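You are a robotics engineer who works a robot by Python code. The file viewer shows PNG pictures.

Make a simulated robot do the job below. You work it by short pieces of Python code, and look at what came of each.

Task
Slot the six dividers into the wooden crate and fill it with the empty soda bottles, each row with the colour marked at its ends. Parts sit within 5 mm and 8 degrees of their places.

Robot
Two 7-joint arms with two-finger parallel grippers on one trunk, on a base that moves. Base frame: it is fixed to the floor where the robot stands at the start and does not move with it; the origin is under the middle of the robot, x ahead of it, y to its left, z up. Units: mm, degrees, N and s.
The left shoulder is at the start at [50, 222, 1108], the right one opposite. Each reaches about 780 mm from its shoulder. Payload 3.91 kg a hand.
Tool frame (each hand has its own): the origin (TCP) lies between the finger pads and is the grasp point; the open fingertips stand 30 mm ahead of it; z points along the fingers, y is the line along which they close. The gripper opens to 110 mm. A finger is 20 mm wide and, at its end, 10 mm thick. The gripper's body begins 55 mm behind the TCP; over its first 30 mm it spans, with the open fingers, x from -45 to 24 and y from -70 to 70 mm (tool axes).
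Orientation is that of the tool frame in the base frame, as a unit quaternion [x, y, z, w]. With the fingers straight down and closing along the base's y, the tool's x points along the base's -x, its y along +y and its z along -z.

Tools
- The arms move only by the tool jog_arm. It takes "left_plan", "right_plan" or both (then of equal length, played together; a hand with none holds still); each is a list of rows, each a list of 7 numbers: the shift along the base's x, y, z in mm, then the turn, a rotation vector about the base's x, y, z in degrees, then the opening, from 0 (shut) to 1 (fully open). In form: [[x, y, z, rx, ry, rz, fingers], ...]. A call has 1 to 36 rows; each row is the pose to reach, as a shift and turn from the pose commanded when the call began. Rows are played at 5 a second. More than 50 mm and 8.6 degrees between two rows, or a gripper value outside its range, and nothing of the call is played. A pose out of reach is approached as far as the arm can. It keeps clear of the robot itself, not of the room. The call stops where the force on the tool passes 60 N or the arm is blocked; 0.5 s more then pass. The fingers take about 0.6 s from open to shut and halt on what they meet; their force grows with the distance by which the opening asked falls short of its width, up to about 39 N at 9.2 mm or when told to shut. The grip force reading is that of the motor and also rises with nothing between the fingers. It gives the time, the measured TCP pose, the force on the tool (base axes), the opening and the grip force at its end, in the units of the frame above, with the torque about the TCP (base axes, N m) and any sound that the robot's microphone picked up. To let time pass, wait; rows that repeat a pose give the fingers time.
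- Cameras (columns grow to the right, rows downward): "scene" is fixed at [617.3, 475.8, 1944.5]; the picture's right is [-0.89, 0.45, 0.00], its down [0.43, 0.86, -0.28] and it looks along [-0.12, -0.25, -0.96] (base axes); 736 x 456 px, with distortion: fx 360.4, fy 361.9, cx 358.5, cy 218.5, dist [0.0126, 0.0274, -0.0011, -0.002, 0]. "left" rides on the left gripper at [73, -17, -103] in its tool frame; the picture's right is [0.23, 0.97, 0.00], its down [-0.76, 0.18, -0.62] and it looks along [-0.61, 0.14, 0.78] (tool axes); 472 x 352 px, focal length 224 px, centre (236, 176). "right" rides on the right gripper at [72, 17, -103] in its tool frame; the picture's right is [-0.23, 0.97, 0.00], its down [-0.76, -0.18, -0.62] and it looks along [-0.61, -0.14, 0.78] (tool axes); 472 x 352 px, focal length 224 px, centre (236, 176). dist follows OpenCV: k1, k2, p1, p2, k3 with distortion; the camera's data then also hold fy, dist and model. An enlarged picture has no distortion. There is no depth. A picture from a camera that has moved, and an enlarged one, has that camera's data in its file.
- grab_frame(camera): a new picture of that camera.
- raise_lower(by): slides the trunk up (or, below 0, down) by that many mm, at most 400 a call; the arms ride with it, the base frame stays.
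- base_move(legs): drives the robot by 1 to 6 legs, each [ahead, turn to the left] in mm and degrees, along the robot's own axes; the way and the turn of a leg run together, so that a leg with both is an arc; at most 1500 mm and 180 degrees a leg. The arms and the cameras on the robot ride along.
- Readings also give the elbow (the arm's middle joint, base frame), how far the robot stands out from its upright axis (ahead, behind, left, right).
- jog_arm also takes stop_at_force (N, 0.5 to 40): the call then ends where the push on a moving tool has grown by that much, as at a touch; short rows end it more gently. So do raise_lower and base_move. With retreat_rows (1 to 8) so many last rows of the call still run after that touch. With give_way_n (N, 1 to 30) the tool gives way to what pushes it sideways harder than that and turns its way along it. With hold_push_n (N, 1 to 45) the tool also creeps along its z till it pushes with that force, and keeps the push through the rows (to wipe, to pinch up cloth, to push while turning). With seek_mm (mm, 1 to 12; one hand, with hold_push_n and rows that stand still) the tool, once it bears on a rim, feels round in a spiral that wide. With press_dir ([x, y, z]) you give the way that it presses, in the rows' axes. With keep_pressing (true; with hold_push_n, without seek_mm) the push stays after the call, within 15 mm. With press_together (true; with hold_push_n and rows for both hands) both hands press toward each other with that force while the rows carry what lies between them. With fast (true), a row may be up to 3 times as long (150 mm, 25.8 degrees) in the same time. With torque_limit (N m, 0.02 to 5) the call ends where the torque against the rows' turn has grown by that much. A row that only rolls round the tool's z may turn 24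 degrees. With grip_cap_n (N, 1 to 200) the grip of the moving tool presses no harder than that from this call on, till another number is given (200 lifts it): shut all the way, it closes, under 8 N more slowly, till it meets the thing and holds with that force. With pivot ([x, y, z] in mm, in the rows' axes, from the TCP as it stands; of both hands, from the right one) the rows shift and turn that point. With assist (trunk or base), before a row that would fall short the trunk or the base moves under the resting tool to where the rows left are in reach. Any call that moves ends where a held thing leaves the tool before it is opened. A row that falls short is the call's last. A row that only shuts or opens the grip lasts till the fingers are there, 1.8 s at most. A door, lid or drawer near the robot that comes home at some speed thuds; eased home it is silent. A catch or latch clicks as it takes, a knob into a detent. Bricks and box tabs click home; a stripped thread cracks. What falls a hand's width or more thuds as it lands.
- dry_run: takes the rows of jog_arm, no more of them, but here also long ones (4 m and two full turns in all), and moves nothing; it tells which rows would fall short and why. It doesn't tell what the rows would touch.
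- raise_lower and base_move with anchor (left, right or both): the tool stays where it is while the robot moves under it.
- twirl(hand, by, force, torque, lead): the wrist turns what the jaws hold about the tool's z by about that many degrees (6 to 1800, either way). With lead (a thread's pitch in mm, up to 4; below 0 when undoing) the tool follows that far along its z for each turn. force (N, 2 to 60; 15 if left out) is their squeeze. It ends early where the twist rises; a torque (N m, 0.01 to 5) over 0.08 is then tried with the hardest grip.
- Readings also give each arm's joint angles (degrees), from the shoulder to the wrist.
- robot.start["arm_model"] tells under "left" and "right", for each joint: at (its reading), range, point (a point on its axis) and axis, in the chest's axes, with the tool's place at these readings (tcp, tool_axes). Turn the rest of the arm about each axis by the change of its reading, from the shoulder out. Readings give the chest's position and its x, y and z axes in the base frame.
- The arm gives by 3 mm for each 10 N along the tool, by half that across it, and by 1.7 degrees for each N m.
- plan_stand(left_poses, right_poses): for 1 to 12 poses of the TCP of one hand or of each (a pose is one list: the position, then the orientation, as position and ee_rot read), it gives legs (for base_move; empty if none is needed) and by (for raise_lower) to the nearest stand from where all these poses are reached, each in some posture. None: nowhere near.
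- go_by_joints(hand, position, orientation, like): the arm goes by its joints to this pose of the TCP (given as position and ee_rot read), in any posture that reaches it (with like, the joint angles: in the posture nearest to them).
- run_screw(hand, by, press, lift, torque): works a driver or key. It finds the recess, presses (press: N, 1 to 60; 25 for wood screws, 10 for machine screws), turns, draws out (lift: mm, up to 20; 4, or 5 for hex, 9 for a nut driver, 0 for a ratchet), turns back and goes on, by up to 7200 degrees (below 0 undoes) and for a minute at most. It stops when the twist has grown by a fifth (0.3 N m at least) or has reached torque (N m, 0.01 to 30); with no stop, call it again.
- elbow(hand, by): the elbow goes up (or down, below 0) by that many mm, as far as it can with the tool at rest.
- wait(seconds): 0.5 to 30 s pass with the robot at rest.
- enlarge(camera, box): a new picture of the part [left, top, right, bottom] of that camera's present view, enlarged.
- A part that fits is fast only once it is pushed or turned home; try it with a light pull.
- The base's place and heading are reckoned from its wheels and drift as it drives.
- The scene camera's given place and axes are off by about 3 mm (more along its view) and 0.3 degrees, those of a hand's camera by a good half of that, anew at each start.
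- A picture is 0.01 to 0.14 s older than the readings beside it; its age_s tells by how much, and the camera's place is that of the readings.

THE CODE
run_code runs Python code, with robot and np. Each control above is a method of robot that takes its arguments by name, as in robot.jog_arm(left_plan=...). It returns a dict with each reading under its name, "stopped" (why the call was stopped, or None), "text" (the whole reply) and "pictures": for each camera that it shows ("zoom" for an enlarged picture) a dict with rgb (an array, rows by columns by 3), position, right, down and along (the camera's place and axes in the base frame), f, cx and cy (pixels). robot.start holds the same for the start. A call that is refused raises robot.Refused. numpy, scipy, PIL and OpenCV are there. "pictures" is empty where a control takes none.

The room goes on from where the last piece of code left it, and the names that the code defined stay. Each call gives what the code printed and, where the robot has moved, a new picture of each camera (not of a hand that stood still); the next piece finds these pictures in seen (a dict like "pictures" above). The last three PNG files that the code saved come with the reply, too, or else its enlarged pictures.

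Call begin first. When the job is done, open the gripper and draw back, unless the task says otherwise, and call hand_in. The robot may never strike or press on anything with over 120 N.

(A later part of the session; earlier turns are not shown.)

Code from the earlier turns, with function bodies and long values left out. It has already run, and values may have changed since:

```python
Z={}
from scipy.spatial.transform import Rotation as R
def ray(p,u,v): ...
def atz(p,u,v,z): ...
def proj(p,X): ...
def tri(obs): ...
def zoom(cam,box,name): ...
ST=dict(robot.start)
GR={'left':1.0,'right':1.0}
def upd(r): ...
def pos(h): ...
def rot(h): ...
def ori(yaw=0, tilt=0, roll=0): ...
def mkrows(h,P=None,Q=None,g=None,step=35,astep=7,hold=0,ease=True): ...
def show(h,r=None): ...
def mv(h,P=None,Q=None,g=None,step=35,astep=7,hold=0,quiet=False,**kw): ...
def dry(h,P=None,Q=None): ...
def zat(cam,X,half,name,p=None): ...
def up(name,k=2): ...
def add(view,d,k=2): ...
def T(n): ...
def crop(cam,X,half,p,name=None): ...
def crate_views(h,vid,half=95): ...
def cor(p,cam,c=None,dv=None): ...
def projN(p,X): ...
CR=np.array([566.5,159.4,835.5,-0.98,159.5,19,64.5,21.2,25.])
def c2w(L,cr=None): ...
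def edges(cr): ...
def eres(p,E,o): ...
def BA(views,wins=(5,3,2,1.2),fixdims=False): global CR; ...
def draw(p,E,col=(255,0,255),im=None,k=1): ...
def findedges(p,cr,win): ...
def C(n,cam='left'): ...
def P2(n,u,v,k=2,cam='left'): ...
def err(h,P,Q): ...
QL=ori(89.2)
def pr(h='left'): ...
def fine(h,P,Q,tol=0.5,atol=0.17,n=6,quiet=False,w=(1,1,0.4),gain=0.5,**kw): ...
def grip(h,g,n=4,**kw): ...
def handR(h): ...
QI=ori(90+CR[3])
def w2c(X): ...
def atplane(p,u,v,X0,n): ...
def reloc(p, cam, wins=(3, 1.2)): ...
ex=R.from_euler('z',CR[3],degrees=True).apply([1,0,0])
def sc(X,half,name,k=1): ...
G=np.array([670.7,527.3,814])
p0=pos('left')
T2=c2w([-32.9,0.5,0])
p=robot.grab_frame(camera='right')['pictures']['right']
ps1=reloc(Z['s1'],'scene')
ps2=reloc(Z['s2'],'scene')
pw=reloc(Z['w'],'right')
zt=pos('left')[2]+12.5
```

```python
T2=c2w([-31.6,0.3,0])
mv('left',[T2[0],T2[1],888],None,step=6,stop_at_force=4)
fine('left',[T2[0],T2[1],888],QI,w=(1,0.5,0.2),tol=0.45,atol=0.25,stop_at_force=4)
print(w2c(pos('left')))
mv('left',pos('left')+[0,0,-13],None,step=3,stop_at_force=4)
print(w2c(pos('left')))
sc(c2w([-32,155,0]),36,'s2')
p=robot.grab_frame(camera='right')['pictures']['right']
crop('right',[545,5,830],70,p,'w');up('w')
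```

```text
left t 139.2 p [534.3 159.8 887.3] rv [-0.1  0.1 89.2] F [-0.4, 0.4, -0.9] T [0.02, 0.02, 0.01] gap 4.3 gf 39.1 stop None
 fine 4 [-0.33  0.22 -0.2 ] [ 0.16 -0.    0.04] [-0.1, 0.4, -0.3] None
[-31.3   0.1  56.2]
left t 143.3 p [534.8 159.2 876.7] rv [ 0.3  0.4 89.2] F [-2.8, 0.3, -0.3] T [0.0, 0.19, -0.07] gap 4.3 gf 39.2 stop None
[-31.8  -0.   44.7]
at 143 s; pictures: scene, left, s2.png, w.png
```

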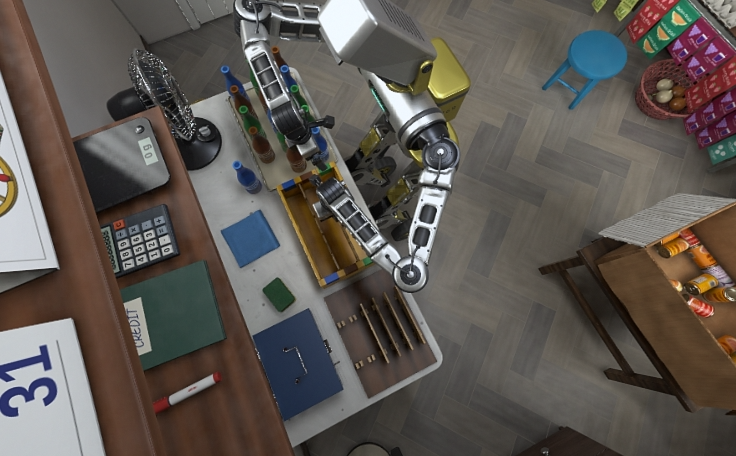

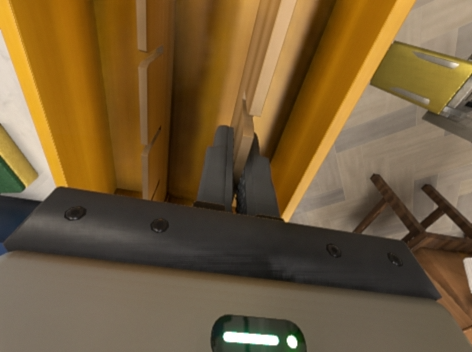

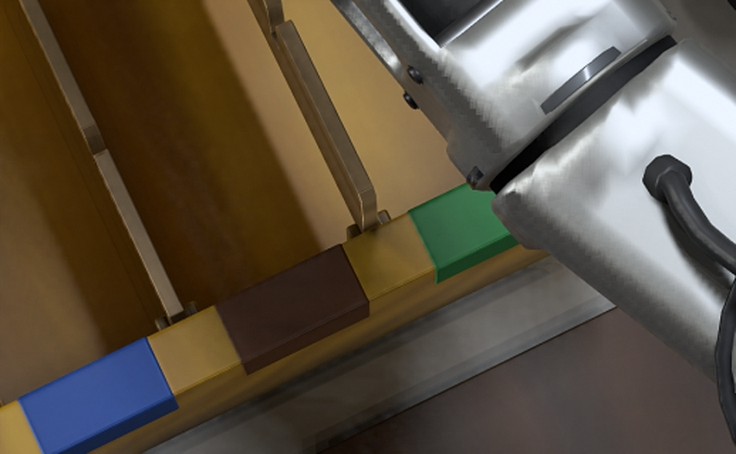

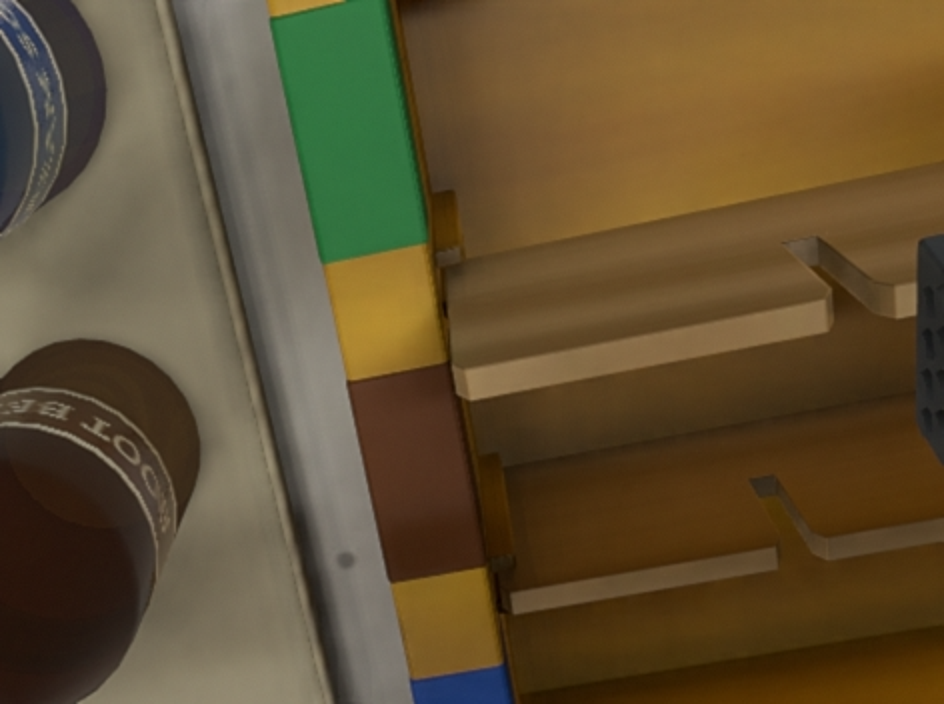

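```python
T2=c2w([-32.4,0.0,0])
mv('left',[T2[0],T2[1],830],QI,step=6,stop_at_force=7)
mv('left',[T2[0],T2[1],810],None,step=2.5,stop_at_force=5)
print(w2c(pos('left')))
if w2c(pos('left'))[2]<-14:
    grip('left',0.2)
    mv('left',pos('left')+[0,0,90],None,step=20,quiet=True)
    mv('left',[560,480,900],QL,step=40,hold=2)
    p=robot.grab_frame(camera='left')['pictures']['left']
    crop('left',[540,440,826],150,p,'F1');up('F1')
    mv('left',[560,570,900],QL,step=40,g=1,hold=3)
    p=robot.grab_frame(camera='left')['pictures']['left']
    crop('left',[540,620,826],140,p,'F2');up('F2')
    sc(c2w([0,0,0]),90,'s1')
```

```text
left t 145.7 p [534.8 158.6 827.9] rv [ 0.1 -0.4 89.4] F [-1.5, -0.6, -0.5] T [-0.02, 0.05, -0.15] gap 4.3 gf 39.2 stop None
left t 147.7 p [534.7 159.4 816.1] rv [ 0.1 -0.3 89.4] F [0.0, -0.2, -0.2] T [-0.07, 0.01, -0.07] gap 4.3 gf 38.6 stop stopped in row 8 (left hand): the force on the tool changed by as much as was asked; the commanded pose now lies on the row's line, as far along as the tool got
[-31.9   0.2 -15.9]
left t 148.9 p [534.2 158.7 816.5] rv [ 0.1 -0.3 89.4] F [0.8, 0.0, 0.4] T [0.0, -0.02, 0.03] gap 22.5 gf 0.1 stop None
left t 153.0 p [558.1 480.  900.5] rv [-0.5 -0.1 89.4] F [-0.8, -0.7, -0.5] T [0.02, 0.01, 0.0] gap 22.5 gf 0.1 stop None
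left t 154.5 p [561.6 568.1 900. ] rv [ 0.   0.1 88.9] F [-0.4, 0.3, -0.5] T [0.0, 0.03, 0.03] gap 110.1 gf 0.0 stop None
at 155 s; pictures: scene, left, F1.png, F2.png, s1.png
```

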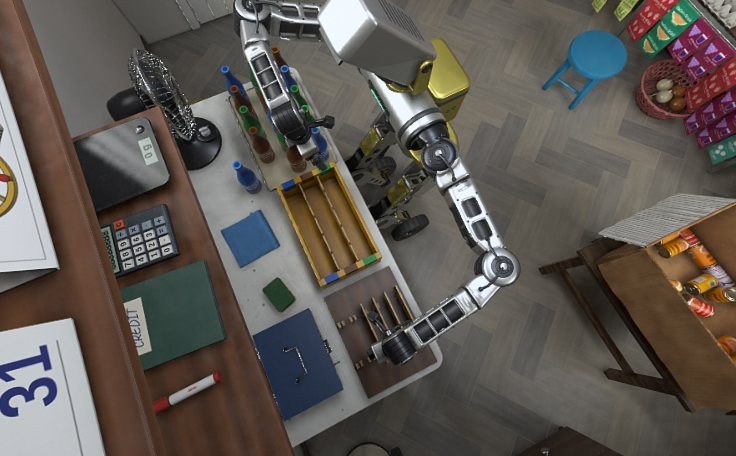

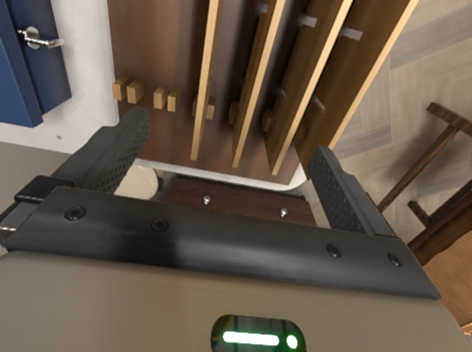

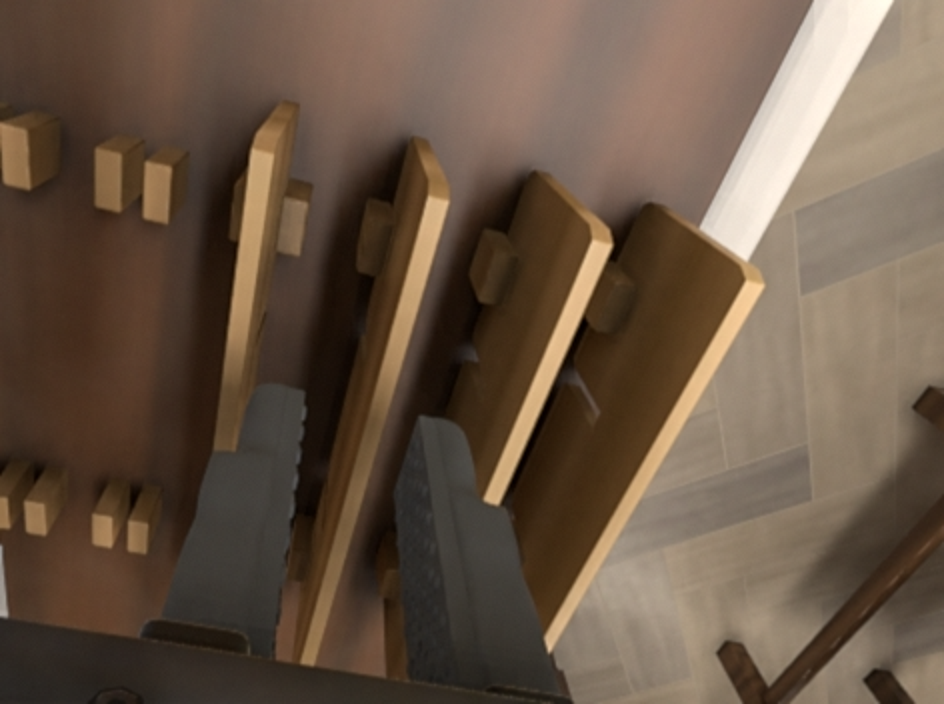

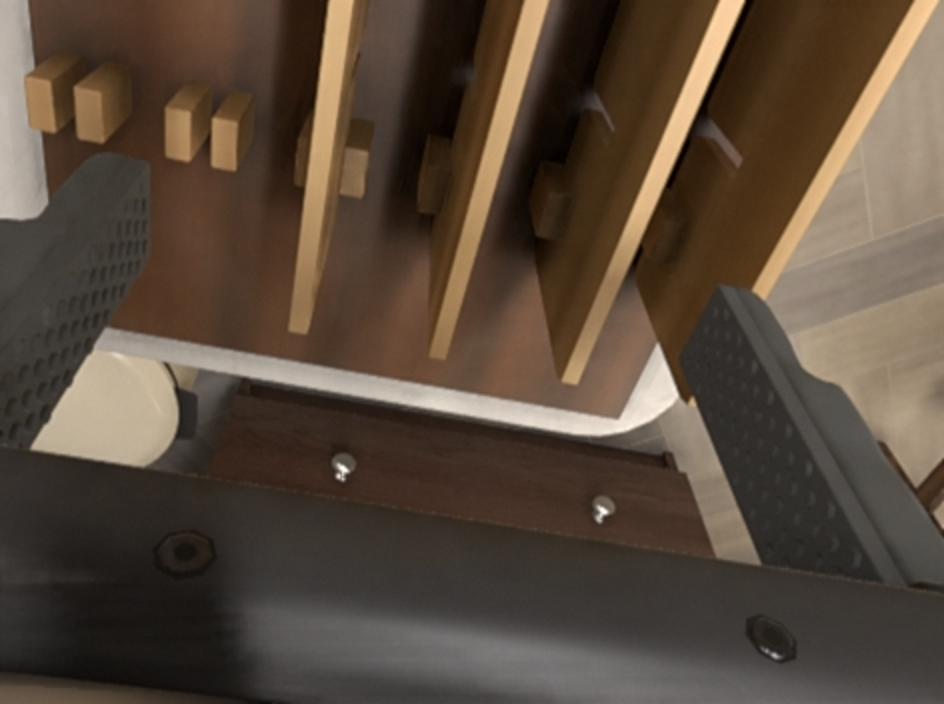

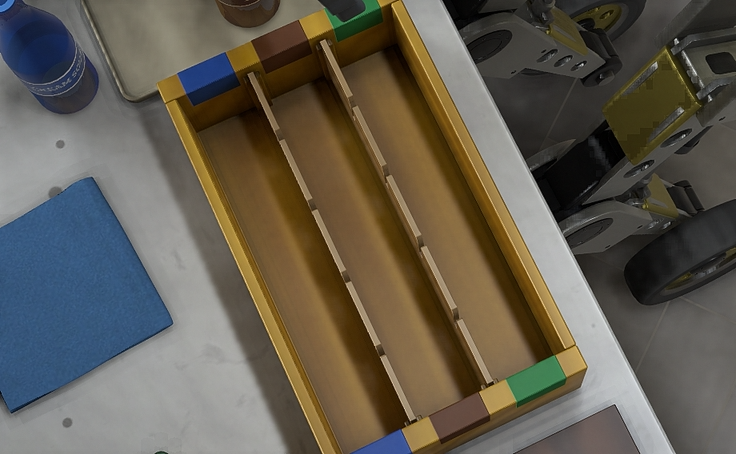

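```python
SA=[atz(*P2('F1',*uv),826.3) for uv in [(263,151),(438,197),(602,241),(755,283)]]
SB=[atz(*P2('F2',*uv),826.3) for uv in [(298,332),(437,358),(569,383)]]
for a in SA: print(a)
for a,b in zip(SA,SB): print(b,(a+b)/2,np.linalg.norm(a-b),np.degrees(np.arctan2(*(b-a)[[1,0]])))
print(tri([P2('F1',307,664),P2('F2',437,358)]))
mv('right',[550,140,950],ori(0,-10),g=0.1,hold=3)
p=robot.grab_frame(camera='right')['pictures']['right'];Z['N0']=p
crop('right',c2w([0,-70,0]),95,p,'N1');up('N1')
crop('right',c2w([0,70,0]),95,p,'N2');up('N2')
```

```text
[588.6 436.5 826.3]
[548.7 436.9 826.3]
[508.5 437.4 826.3]
[468.3 438.2 826.3]
[589.5 621.5 826.3] [589.1 529.  826.3] 185.04190025366623 89.73491344674676
[549.6 622.  826.3] [549.1 529.4 826.3] 185.1318750802268 89.7028934031304
[509.8 622.6 826.3] [509.1 530.  826.3] 185.14922950485598 89.60438812824805
(array([539.8, 675.2, 752.2]), [0.9, 0.9])
right t 156.4 p [548.6 140.3 948.5] rv [-0.1 10.1  0. ] F [-0.2, -0.6, 0.3] T [-0.02, 0.02, -0.02] gap 11.4 gf 0.0 stop None
at 156 s; pictures: scene, right, N1.png, N2.png
```

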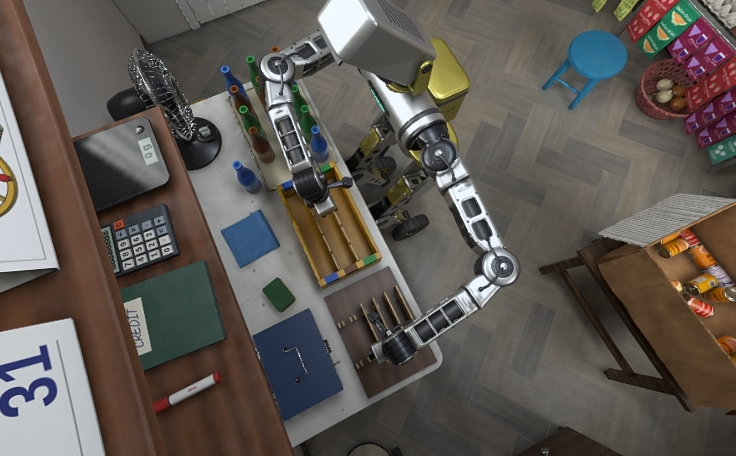

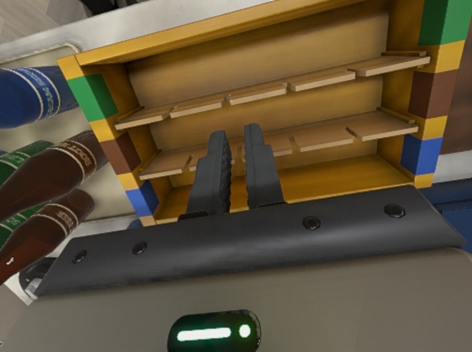

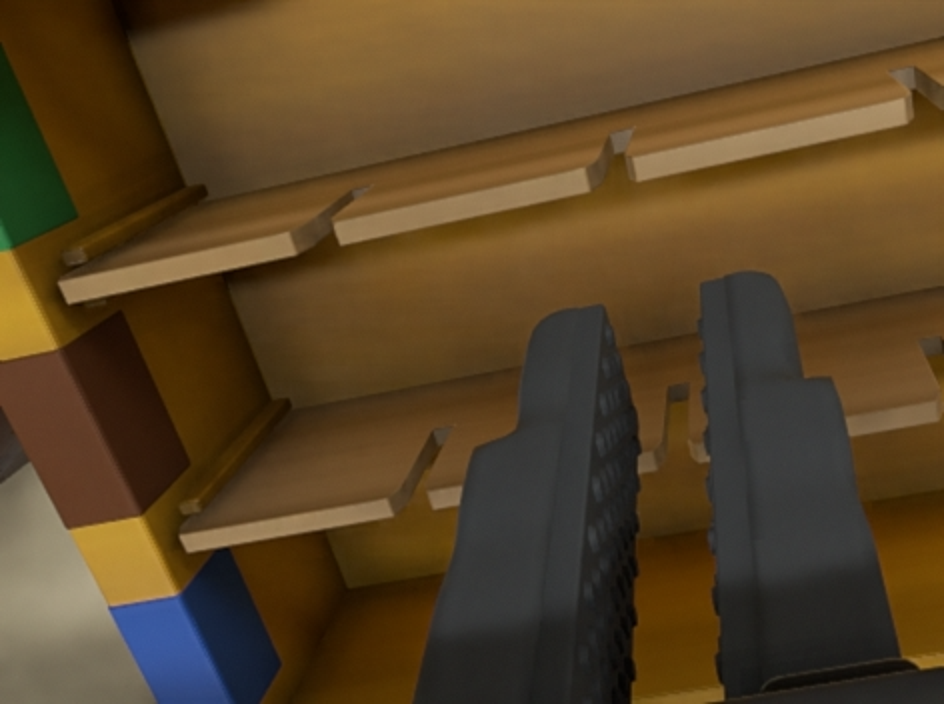

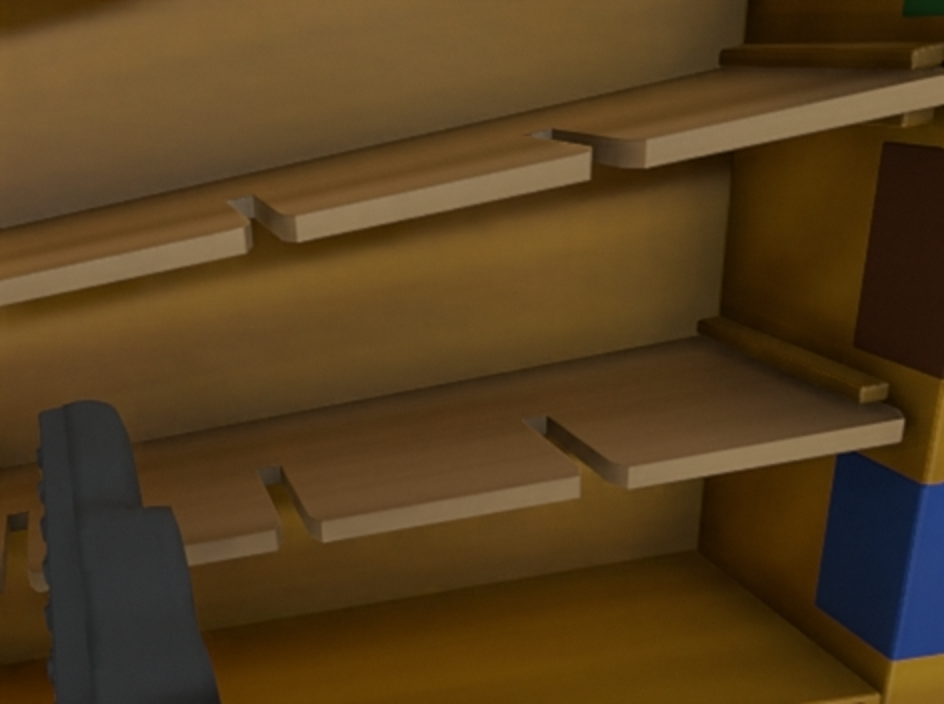

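```python
n1=reloc(Z['N1'],'right');n2=reloc(Z['N2'],'right')
zt=CR[2]-4.3
for p,L in((n1,[(294,244),(338,234),(587,184),(634,170),(905,112),(391,509),(432,501),(656,461),(695,452),(938,413)]),(n2,[(244,243),(297,228),(590,169),(645,153),(277,541),(322,531),(579,488),(628,476)])):
    print([np.round(w2c(atz(p,u/2,v/2,zt))[:2],1).tolist() for u,v in L])
mv('right',[520,-10,1010],ori(0,-12),g=1,quiet=True)
for y in(-98,98):
    for yaw in (0,180):
        print(y,yaw,dry('left',c2w([0,y,75]),ori(yaw-0.77 if yaw==0 else 179.2)))
```

```text
reloc right 45 [-0.4   0.01 -0.25  0.02  0.04 -0.01]
  reloc right 24 [-0.6   0.07 -0.    0.    0.03  0.06]
[[-32.2, -102.5], [-32.3, -92.4], [-31.6, -37.7], [-32.4, -27.6], [-32.4, 27.6], [32.9, -102.6], [32.7, -92.1], [32.6, -37.0], [32.1, -27.6], [33.1, 28.0]]
[[-32.2, 27.6], [-32.9, 38.1], [-32.3, 93.1], [-33.1, 103.0], [32.7, 28.1], [32.2, 38.1], [32.7, 93.1], [31.9, 103.1]]
-98 0 left hand would fall short: row 12, 13 (row 12: the arm would meet the other arm; short by 12.0 mm and 2.0 degrees; no clear posture reaches the last pose from here; it does with the base 100.0 mm ahead and 0.0 to the left; it does with the tool turned by [-15.0, 0.0, 0.0] degrees about the base axes; with assist the robot looks for a place from which the rows are in reach)
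-98 180 left hand would fall short: row 12, 13 (row 12: the arm would meet the other arm; short by 10.0 mm and 2.0 degrees; no clear posture reaches the last pose from here; it does with the base 100.0 mm ahead and 0.0 to the left; it does with the tool turned by [-15.0, 0.0, 0.0] degrees about the base axes; with assist the robot looks for a place from which the rows are in reach)
98 0 every row is in reach
98 180 every row is in reach
at 158 s; pictures: scene, right
```

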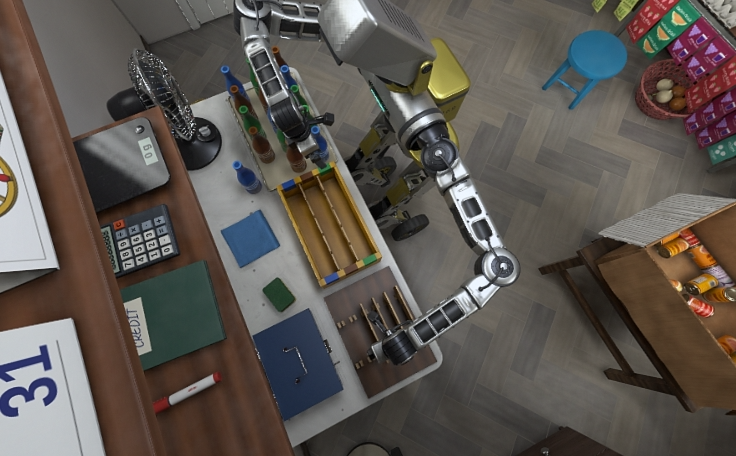

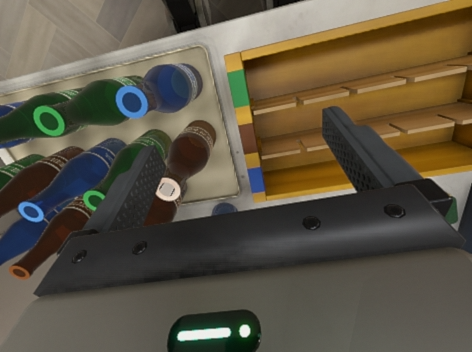

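```python
mv('right',[480,-220,1050],ori(0,-10),quiet=True)
def pick_short(x,y):
    G=np.array([x,y,814.])
    mv('left',G+[0,0,70],QL,g=0.2,step=40,quiet=True)
    mv('left',G,QL,step=15,stop_at_force=6,quiet=True)
    if ST['stopped']: raise Exception('touch')
    fine('left',G,QL,n=4,tol=0.7,atol=0.3)
    grip('left',0.08,3);grip('left',0.0)
    p0=pos('left')
    mv('left',p0+[0,0,30],None,step=10,stop_at_force=8,quiet=True)
    if ST['stopped']: raise Exception('stuck')
    mv('left',p0+[0,0,115],None,step=25)
QS=ori(CR[3])
def over_short(yc,z=906):
    T=c2w([0,yc,0])
    mv('left',[T[0],T[1],930],QS,step=30,astep=7,hold=1,quiet=True)
    mv('left',[T[0],T[1],z],QS,step=8,hold=1,quiet=True)
    fine('left',[T[0],T[1],z],QS,tol=0.6,atol=0.3,n=4)
    print(w2c(pos('left')))
    zoom('left',[156,0,316,120],'g');up('g')
    sc(c2w([0,yc,20]),55,'s1')
pick_short(590.3,529)
over_short(-97.4)
```

```text
fine 3 [-0.4  0.3  0.6] [-0.08  0.08  0.01] [-0.4, -0.2, 0.1] None
left t 166.9 p [590.7 528.8 813.3] rv [ 0.  -0.1 89.2] F [0.0, -0.5, -0.3] T [-0.05, -0.02, 0.02] gap 9.7 gf 0.1 stop None
left t 168.1 p [590.7 528.8 813.3] rv [ 0.  -0.1 89.2] F [-0.1, 0.4, 0.0] T [0.01, 0.0, -0.01] gap 4.5 gf 39.5 stop None
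left t 171.1 p [589.3 530.3 929.3] rv [ 0.1  0.  89.2] F [0.1, 0.2, -0.1] T [0.0, 0.01, 0.01] gap 4.5 gf 38.4 stop None
 fine 3 [ 0.25 -0.29 -0.4 ] [0.   0.   0.26] [0.9, 0.5, -0.6] None
[ -0.3 -97.1  74.4]
at 179 s; pictures: scene, right, left, g.png, s1.png
```

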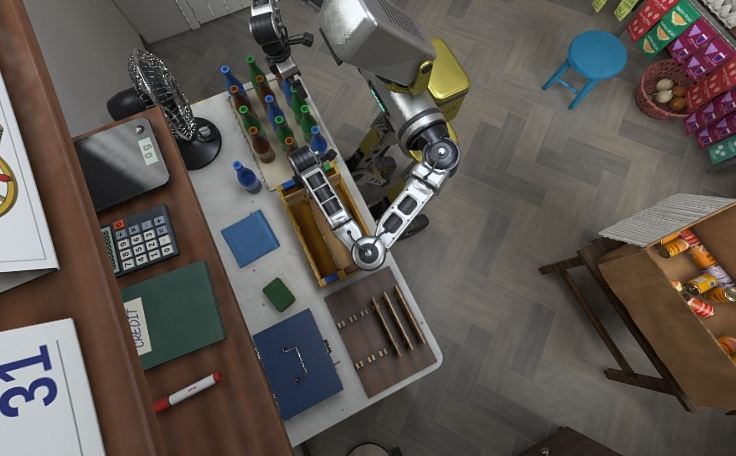

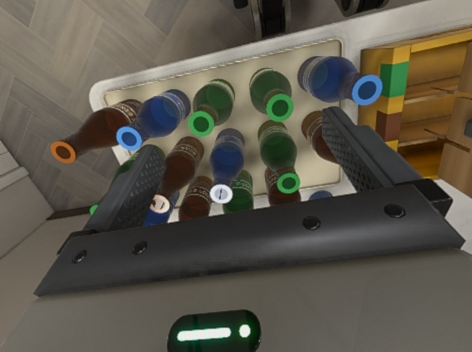

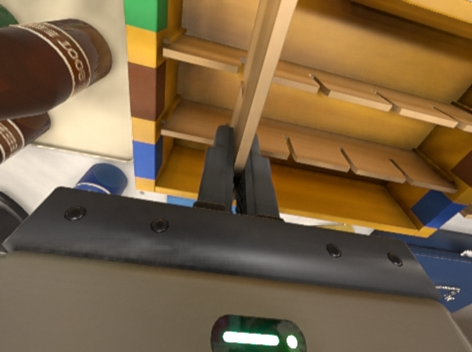

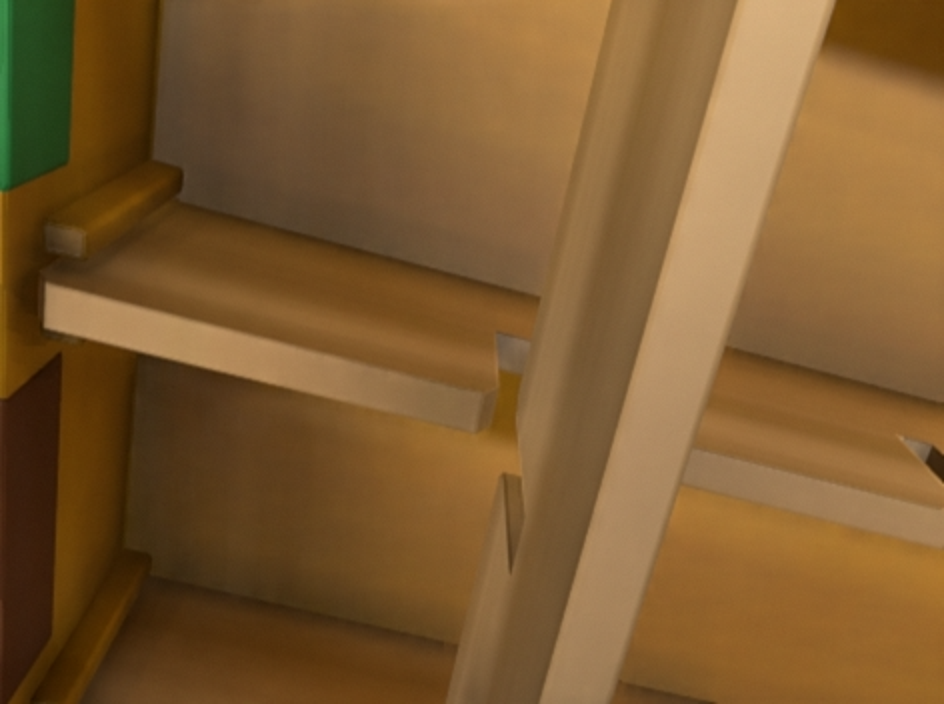

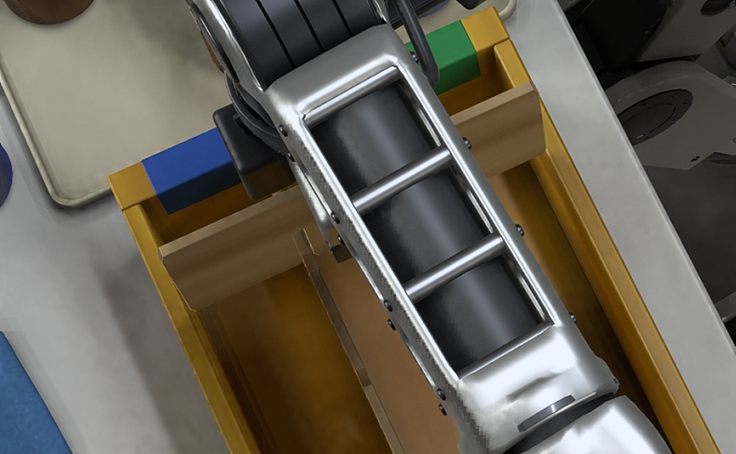

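```python
ey=R.from_euler('z',CR[3],degrees=True).apply([0,1,0])
pg=C('g');zt=CR[2]-4.3
print('long notch edge',w2c(atz(pg,480/2,391/2,zt)),w2c(atz(pg,476/2,432/2,zt)),'long end',w2c(atz(pg,45/2,281/2,zt)),w2c(atz(pg,45/2,329/2,zt)))
zb=pos('left')[2]-67.3
print('held bottom edge',[w2c(atz(pg,u/2,v/2,zb)) for u,v in [(611,0),(517,420),(503,474),(447,703)]])
print('held top edges',[w2c(atz(pg,u/2,v/2,zb+80)) for u,v in [(738,0),(835,0),(541,703),(617,703)]])
ps1=reloc(Z['s1'],'scene')
for uv in [(158,249),(532,84),(194,309),(546,150)]: print(w2c(atplane(ps1,*uv,pos('left')+2.5*ey,ey)))
print('walls inner',w2c(atz(ps1,141,203,CR[2]-0.5)),w2c(atz(ps1,492,48,CR[2]-0.5)),w2c(atz(ps1,123,211,CR[2]-0.5)),w2c(atz(ps1,509,40,CR[2]-0.5)))
```

```text
long notch edge [ -35.5 -103.3   -4.3] [ -30.6 -102.6   -4.3] long end [ -35.3 -157.3   -4.3] [ -30.  -157.1   -4.3]
held bottom edge [array([-76.4, -99.5,   7.1]), array([-35.8, -98.8,   7.1]), array([-29.4, -98.9,   7.1]), array([  1.5, -99.1,   7.1])]
held top edges [array([-77. , -99.3,  87.1]), array([-78.2, -94.2,  87.1]), array([-35.9, -99. ,  87.1]), array([-37.2, -93.7,  87.1])]
  reloc scene 27 [ 0.    0.05  0.09 -0.   -0.01 -0.03]
[ 92.4 -94.6  98. ]
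[-91.7 -94.6  95.6]
[ 92.6 -94.6  10.7]
[-94.4 -94.6  11. ]
walls inner [  95.2 -160.7   -0.5] [ -94.8 -160.3   -0.5] [ 104.8 -160.7   -0.5] [-104.3 -160.5   -0.5]
at 179 s; pictures: none, as the robot has not moved
```

```python
def sink(xc,yc,Q=None):
    Q=Q or QS
    T=c2w([xc,yc,0])
    for z,st,f in((884,3,4),(850,5,6),(826,5,6)):
        mv('left',[T[0],T[1],z],Q,step=st,stop_at_force=f)
        print('   ',w2c(pos('left')))
        if ST['stopped']: return False
    mv('left',[T[0],T[1],809],None,step=2.5,stop_at_force=5)
    print('   ',w2c(pos('left')))
    return w2c(pos('left'))[2]<-15
ok=sink(0,-98);print(ok)
zoom('left',[136,0,336,150],'g');up('g')
```

```text
left t 181.0 p [564.8  60.5 884.8] rv [ 0.1  0.1 -0.3] F [-0.2, 0.5, -0.3] T [0.02, 0.01, 0.01] gap 4.5 gf 38.9 stop None
    [ -0.4 -98.3  52.8]
left t 183.0 p [567.3  62.  849.2] rv [ 0.1  0.1 -0.8] F [0.1, -0.7, -0.5] T [0.01, 0.04, 0.03] gap 4.5 gf 39.4 stop None
    [  2.  -96.8  17.2]
left t 184.7 p [564.6  58.9 826.5] rv [-0.1 -0.5 -0.9] F [0.3, 0.7, 0.4] T [-0.02, 0.04, -0.01] gap 4.5 gf 38.6 stop None
    [ -0.6 -99.9  -5.5]
left t 186.8 p [565.7  60.1 816.6] rv [-0.2 -0.2 -0.9] F [0.1, 0.0, 0.7] T [0.01, 0.07, 0.0] gap 4.5 gf 39.3 stop stopped in row 8 (left hand): the force on the tool changed by as much as was asked; the commanded pose now lies on the row's line, as far along as the tool got
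    [  0.5 -98.7 -15.4]
True
at 187 s; pictures: scene, left, g.png
```

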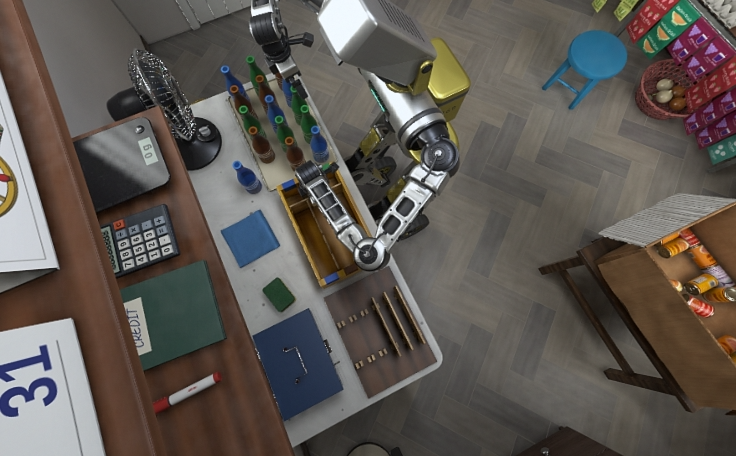

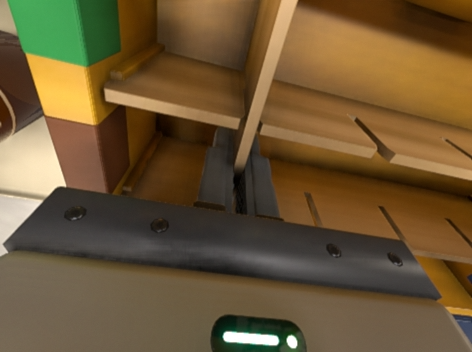

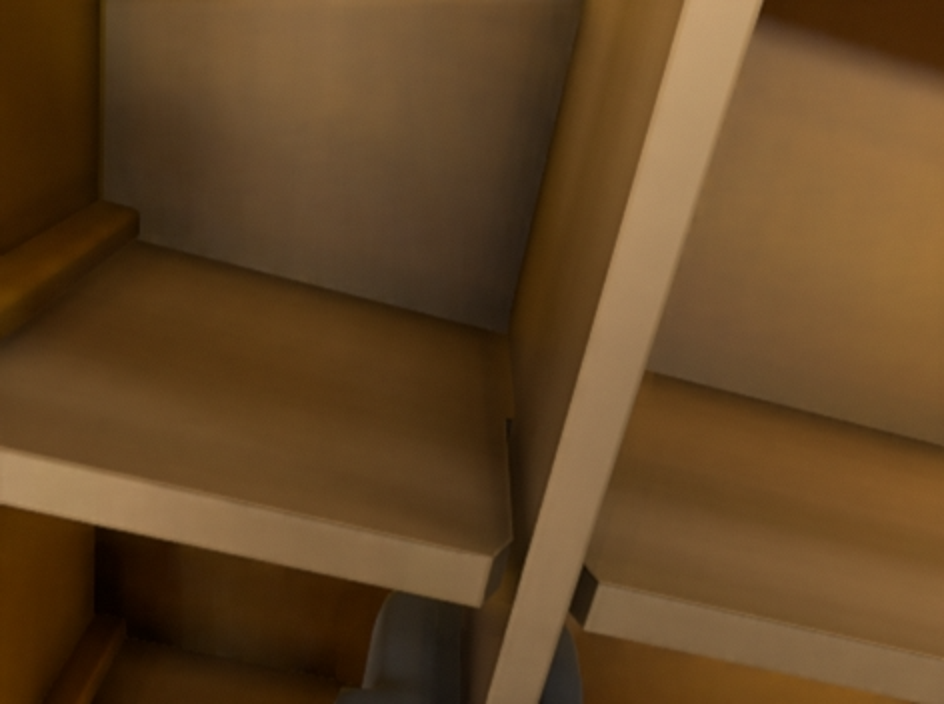

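```python
EST={h:[pos(h),rot(h)] for h in('left','right')}
def mkrows(h,P=None,Q=None,g=None,step=35,astep=7,hold=0,ease=True):
    p0,r0=EST[h]
    d=np.zeros(3) if P is None else np.array(P,float)-p0
    rv=np.zeros(3) if Q is None else (Q*r0.inv()).as_rotvec(degrees=True)
    g=GR[h] if g is None else g
    m=max(np.linalg.norm(d)/step,np.linalg.norm(rv)/astep,1e-6)
    n=int(np.ceil(m))
    if ease and n>=2:
        w=np.array([0.5]+[1]*(n-1)+[0.5]);t=np.cumsum(w)/w.sum()
    else: t=np.arange(1,n+1)/n
    rows=[[*(d*k),*(rv*k),g] for k in t]
    rows+= [rows[-1]]*hold
    return [[float(x) for x in r] for r in rows]
def play(h,rows,k=0.3,**kw):
    r=upd(robot.jog_arm(**{h+'_plan':rows},**kw))
    p=EST[h][0]+np.array(rows[-1][:3]);q=R.from_rotvec(rows[-1][3:6],degrees=True)*EST[h][1]
    e=pos(h)-p;ea=(rot(h)*q.inv()).as_rotvec(degrees=True)
    if r['stopped'] or np.linalg.norm(e)>5 or np.linalg.norm(ea)>1.5:
        if not r['stopped']: print('  !! off by',e,ea)
        EST[h]=[pos(h),rot(h)]
    else: EST[h]=[p+k*e,R.from_rotvec(k*ea,degrees=True)*q]
    GR[h]=rows[-1][6]
    return r
def mv(h,P=None,Q=None,g=None,step=35,astep=7,hold=0,quiet=False,**kw):
    rows=mkrows(h,P,Q,g,step,astep,hold)
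    assert len(rows)<=36,len(rows)
    r=play(h,rows,**kw)
    if not quiet or r['stopped']: show(h)
    return r
def here(h): return EST[h][0].copy()
def pick_short(x,y):
    G=np.array([x,y,814.])
    mv('left',G+[0,0,75],QL,g=0.2,step=40,quiet=True)
    mv('left',G+[0,0,50],QL,step=15,quiet=True)
    mv('left',G,QL,step=15,stop_at_force=6,quiet=True)
    if ST['stopped']: raise Exception('touch')
    mv('left',G,QL,g=0.08,hold=2,quiet=True);grip('left',0.0)
    mv('left',G+[0,0,30],None,step=10,stop_at_force=8,quiet=True)
    if ST['stopped']: raise Exception('stuck')
    mv('left',G+[0,0,115],None,step=25)
def over_short(yc,z=904):
    T=c2w([0,yc,0])
    mv('left',[T[0],T[1],930],QS,step=30,astep=7,hold=1,quiet=True)
    mv('left',[T[0],T[1],z+8],QS,step=8,hold=1,quiet=True)
    mv('left',[T[0],T[1],z],QS,step=8,hold=1,quiet=True)
    print(w2c(pos('left')),w2c(here('left')))
    zoom('left',[156,0,316,120],'g');up('g')
    sc(c2w([0,yc,20]),55,'s1')
def release():
    grip('left',0.17)
    mv('left',here('left')+[0,0,85],None,step=20,quiet=True)
release()
pick_short(550.5,529.3)
over_short(-32.8)
```

```text
left t 187.9 p [565.7  60.1 816.6] rv [-0.2 -0.2 -0.9] F [-0.3, -0.4, 0.7] T [0.01, -0.01, -0.01] gap 18.5 gf 0.0 stop None
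left t 198.6 p [549.8 530.8 815.1] rv [ 0.   0.1 89.2] F [0.0, -0.5, 0.6] T [-0.02, -0.02, -0.04] gap 4.4 gf 39.0 stop None
left t 201.8 p [549.9 530.7 928.4] rv [ 0.   0.1 89.2] F [0.4, 0.2, 0.2] T [0.0, -0.01, 0.01] gap 4.4 gf 39.7 stop None
[ -1.6 -33.9  71. ] [ -0.5 -33.1  71.7]
at 207 s; pictures: scene, left, g.png, s1.png
```

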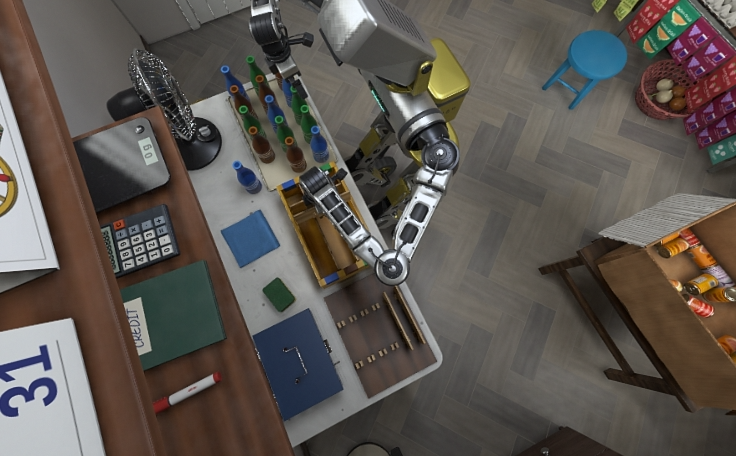

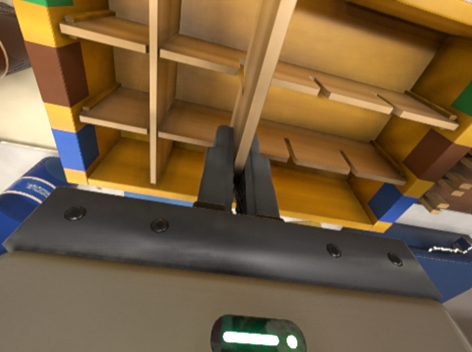

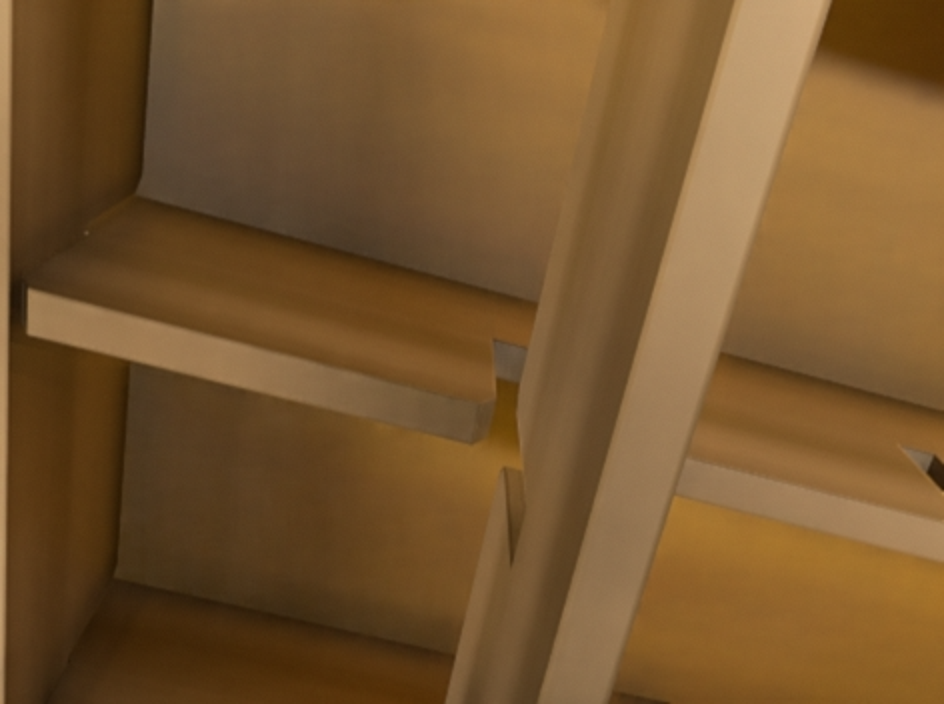

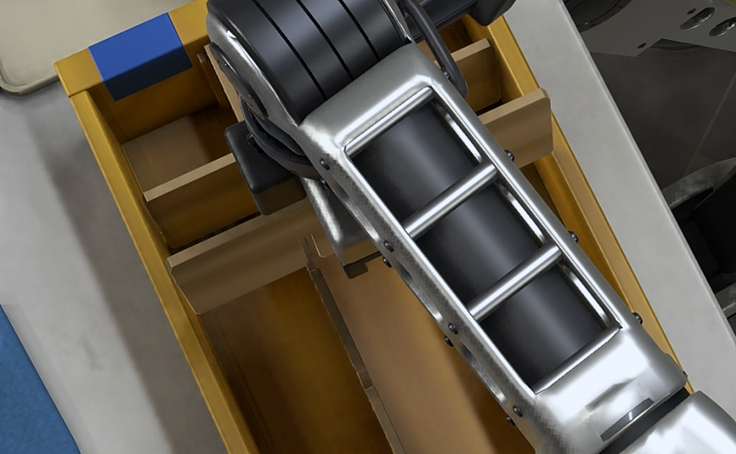

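```python
def offs(long_a,long_b,held_a,held_b):
    pg=C('g');zt=CR[2]-4.3;zb=pos('left')[2]-67.3
    la,lb=[w2c(atz(pg,u/2,v/2,zt)) for u,v in(long_a,long_b)]
    ha,hb=[w2c(atz(pg,u/2,v/2,zb)) for u,v in(held_a,held_b)]
    dx=(la[0]+lb[0])/2-(ha[0]+hb[0])/2;dy=((la[1]+lb[1])/2+5.1)-((ha[1]+hb[1])/2+2.4)
    print(la,lb,ha,hb,'shift',round(dx,2),round(dy,2));return dx,dy
dx,dy=offs((478,402),(473,444),(517,405),(504,466))
ps1=reloc(Z['s1'],'scene')
for uv in [(165,260),(545,91),(198,314),(553,153)]: print(w2c(atplane(ps1,*uv,c2w([0,-30,0]),ey)))
```

```text
[-34.7 -39.1  -4.3] [-29.8 -38.6  -4.3] [-37.3 -35.    3.7] [-30.2 -34.8   3.7] shift 1.48 -1.25
  reloc scene 24 [ 0.   -0.02 -0.06 -0.   -0.    0.  ]
[ 91.  -30.   96.6]
[-94.2 -30.   92.1]
[ 91.4 -30.    5.3]
[-96.1 -30.    3. ]
at 207 s; pictures: none, as the robot has not moved
```

```python
def seat(dx,dy):
    c=w2c(here('left'))
    mv('left',here('left')+dx*ex+dy*ey,None,hold=2,quiet=True)
    return sink(c[0]+dx,c[1]+dy)
ok=seat(1.5,-1.1);print(ok)
if ok:
    release()
    pick_short(510.5,529.8)
    over_short(32.3)
```

```text
left t 209.9 p [568.1 124.5 884.8] rv [ 0.1  0.  -0.8] F [-0.1, 0.1, -0.3] T [-0.01, -0.01, -0.01] gap 4.4 gf 38.6 stop None
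    [  2.  -34.3  52.8]
left t 212.0 p [567.7 125.  850.4] rv [ 0.2  0.  -0.9] F [0.0, 1.2, 0.5] T [0.04, 0.02, 0.02] gap 4.4 gf 38.9 stop None
    [  1.6 -33.8  18.4]
left t 213.7 p [567.5 123.2 826.1] rv [ 0.1  0.  -0.8] F [0.1, -0.6, -1.6] T [-0.01, 0.0, -0.04] gap 4.4 gf 39.0 stop None
    [  1.4 -35.6  -5.9]
left t 215.6 p [567.9 124.5 817.2] rv [ 0.1  0.  -0.9] F [0.3, 0.2, 0.6] T [0.02, 0.11, -0.01] gap 4.4 gf 39.1 stop stopped in row 7 (left hand): the force on the tool changed by as much as was asked; the commanded pose now lies on the row's line, as far along as the tool got
    [  1.8 -34.3 -14.8]
False
at 216 s; pictures: scene, left
```

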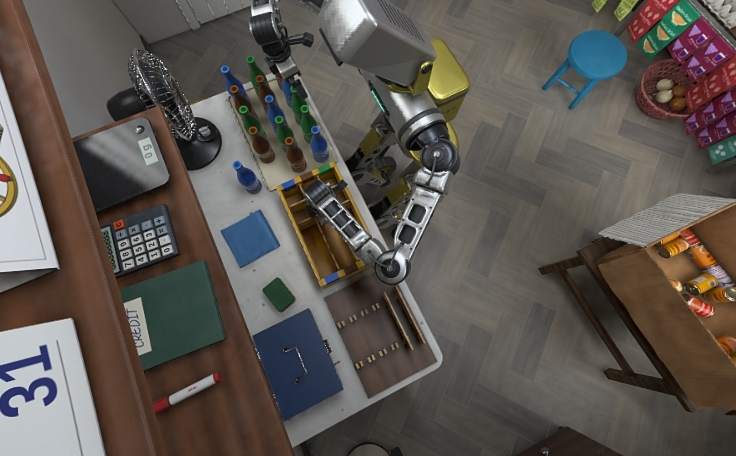

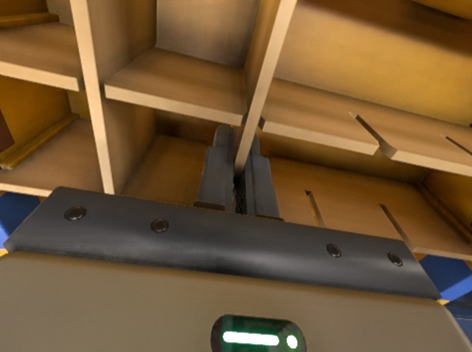

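```python
def sink(xc,yc,Q=None):
    Q=Q or QS
    T=c2w([xc,yc,0])
    for z,st,f in((884,3,4),(826,6,6)):
        mv('left',[T[0],T[1],z],Q,step=st,stop_at_force=f)
        if ST['stopped']: return False
    mv('left',[T[0],T[1],809],None,step=2.5,stop_at_force=5)
    print('   ',w2c(pos('left')))
    return w2c(pos('left'))[2]<-13
release()
pick_short(510.5,529.8)
over_short(32.0)
```

```text
left t 216.7 p [567.4 124.4 817.2] rv [ 0.  -0.3 -0.9] F [0.2, -0.4, 0.2] T [-0.01, -0.01, 0.03] gap 19.5 gf 0.1 stop None
left t 226.8 p [509.9 529.7 814.6] rv [ 0.3  0.3 89.2] F [0.0, 1.4, 0.2] T [-0.01, 0.0, 0.0] gap 4.4 gf 39.2 stop None
left t 229.9 p [510.4 530.5 929.3] rv [ 0.1  0.1 89.2] F [0.1, 0.0, -1.0] T [0.03, 0.02, 0.01] gap 4.4 gf 39.0 stop None
[ 1.4 33.4 71.9] [ 0.4 32.4 72. ]
at 235 s; pictures: scene, left, g.png, s1.png
```

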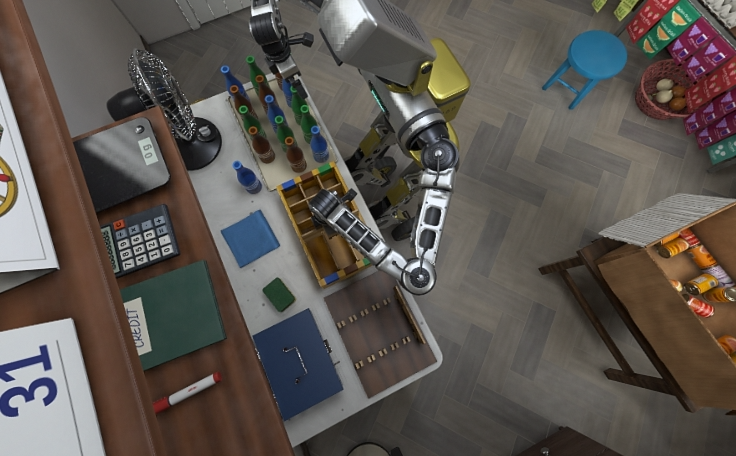

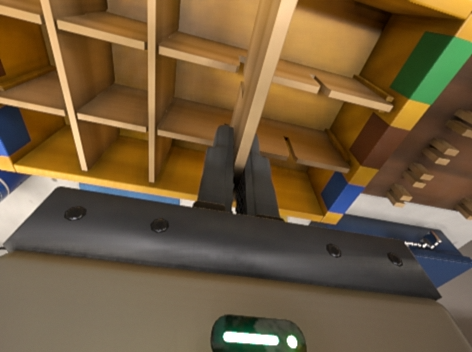

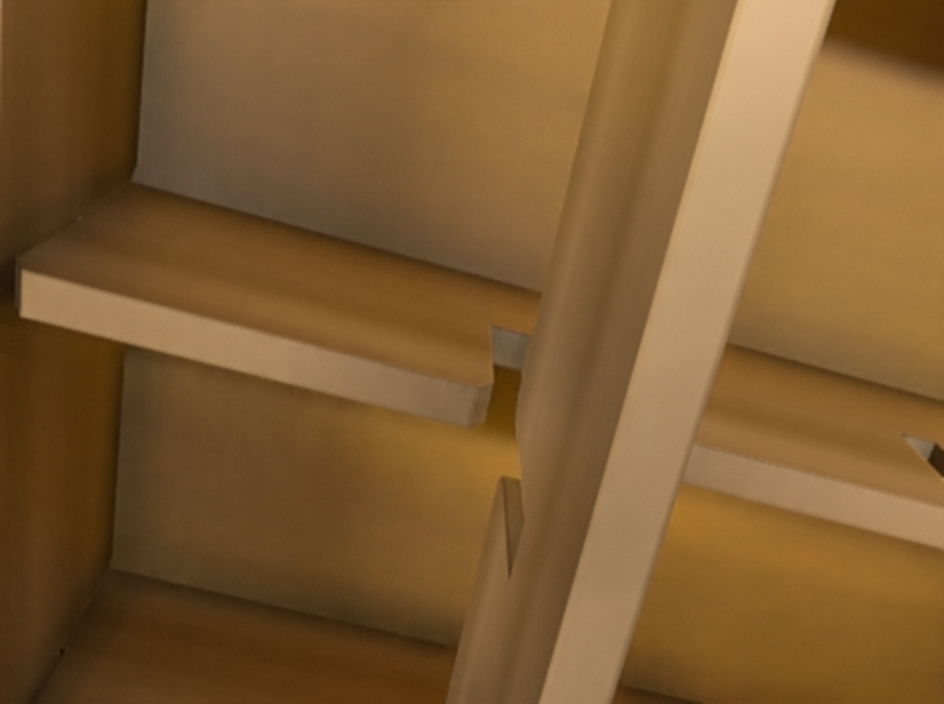

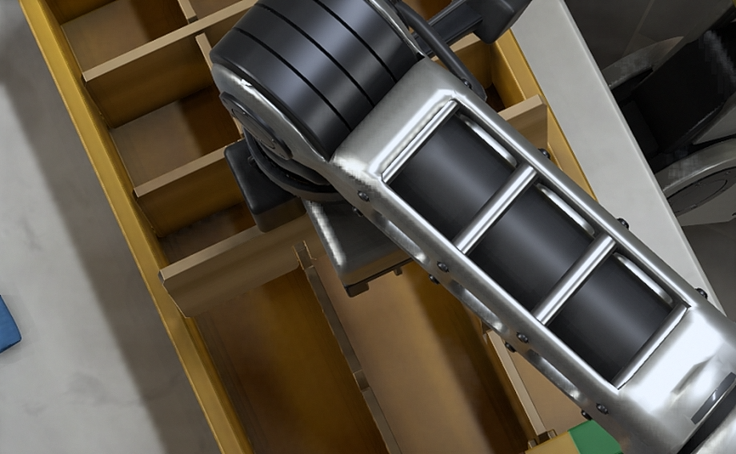

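```python
dx,dy=offs((474,385),(469,427),(516,420),(502,477))
assert abs(dx)<3 and abs(dy)<3
ok=seat(dx*0.8,dy*0.85);print(ok)
if ok:
    release()
    print(dry('left',[470.5,530.3,889],QL))
    pick_short(470.5,530.3)
    over_short(96.5)
```

```text
[-35.4  25.7  -4.3] [-30.5  26.2  -4.3] [-34.7  31.1   4.6] [-28.   31.    4.6] shift -1.61 -2.38
left t 237.5 p [566.8 187.4 896.4] rv [ 0.  -0.3 -0.8] F [2.0, 0.2, -0.9] T [-0.02, -0.18, 0.01] gap 4.4 gf 39.1 stop stopped in row 5 (left hand): the force on the tool changed by as much as was asked; the commanded pose now lies on the row's line, as far along as the tool got
False
at 237 s; pictures: scene, left
```

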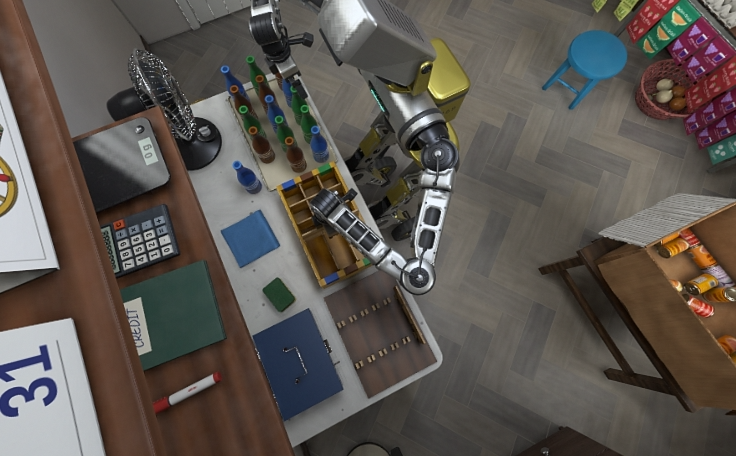

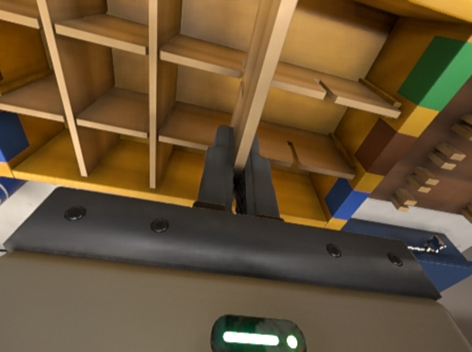

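```python
zoom('left',[156,0,316,120],'g');up('g')
sc(c2w([0,32,20]),55,'s1')
print(w2c(pos('left')))
```

```text
[-0.1 28.6 64.4]
at 237 s; pictures: g.png, s1.png
```

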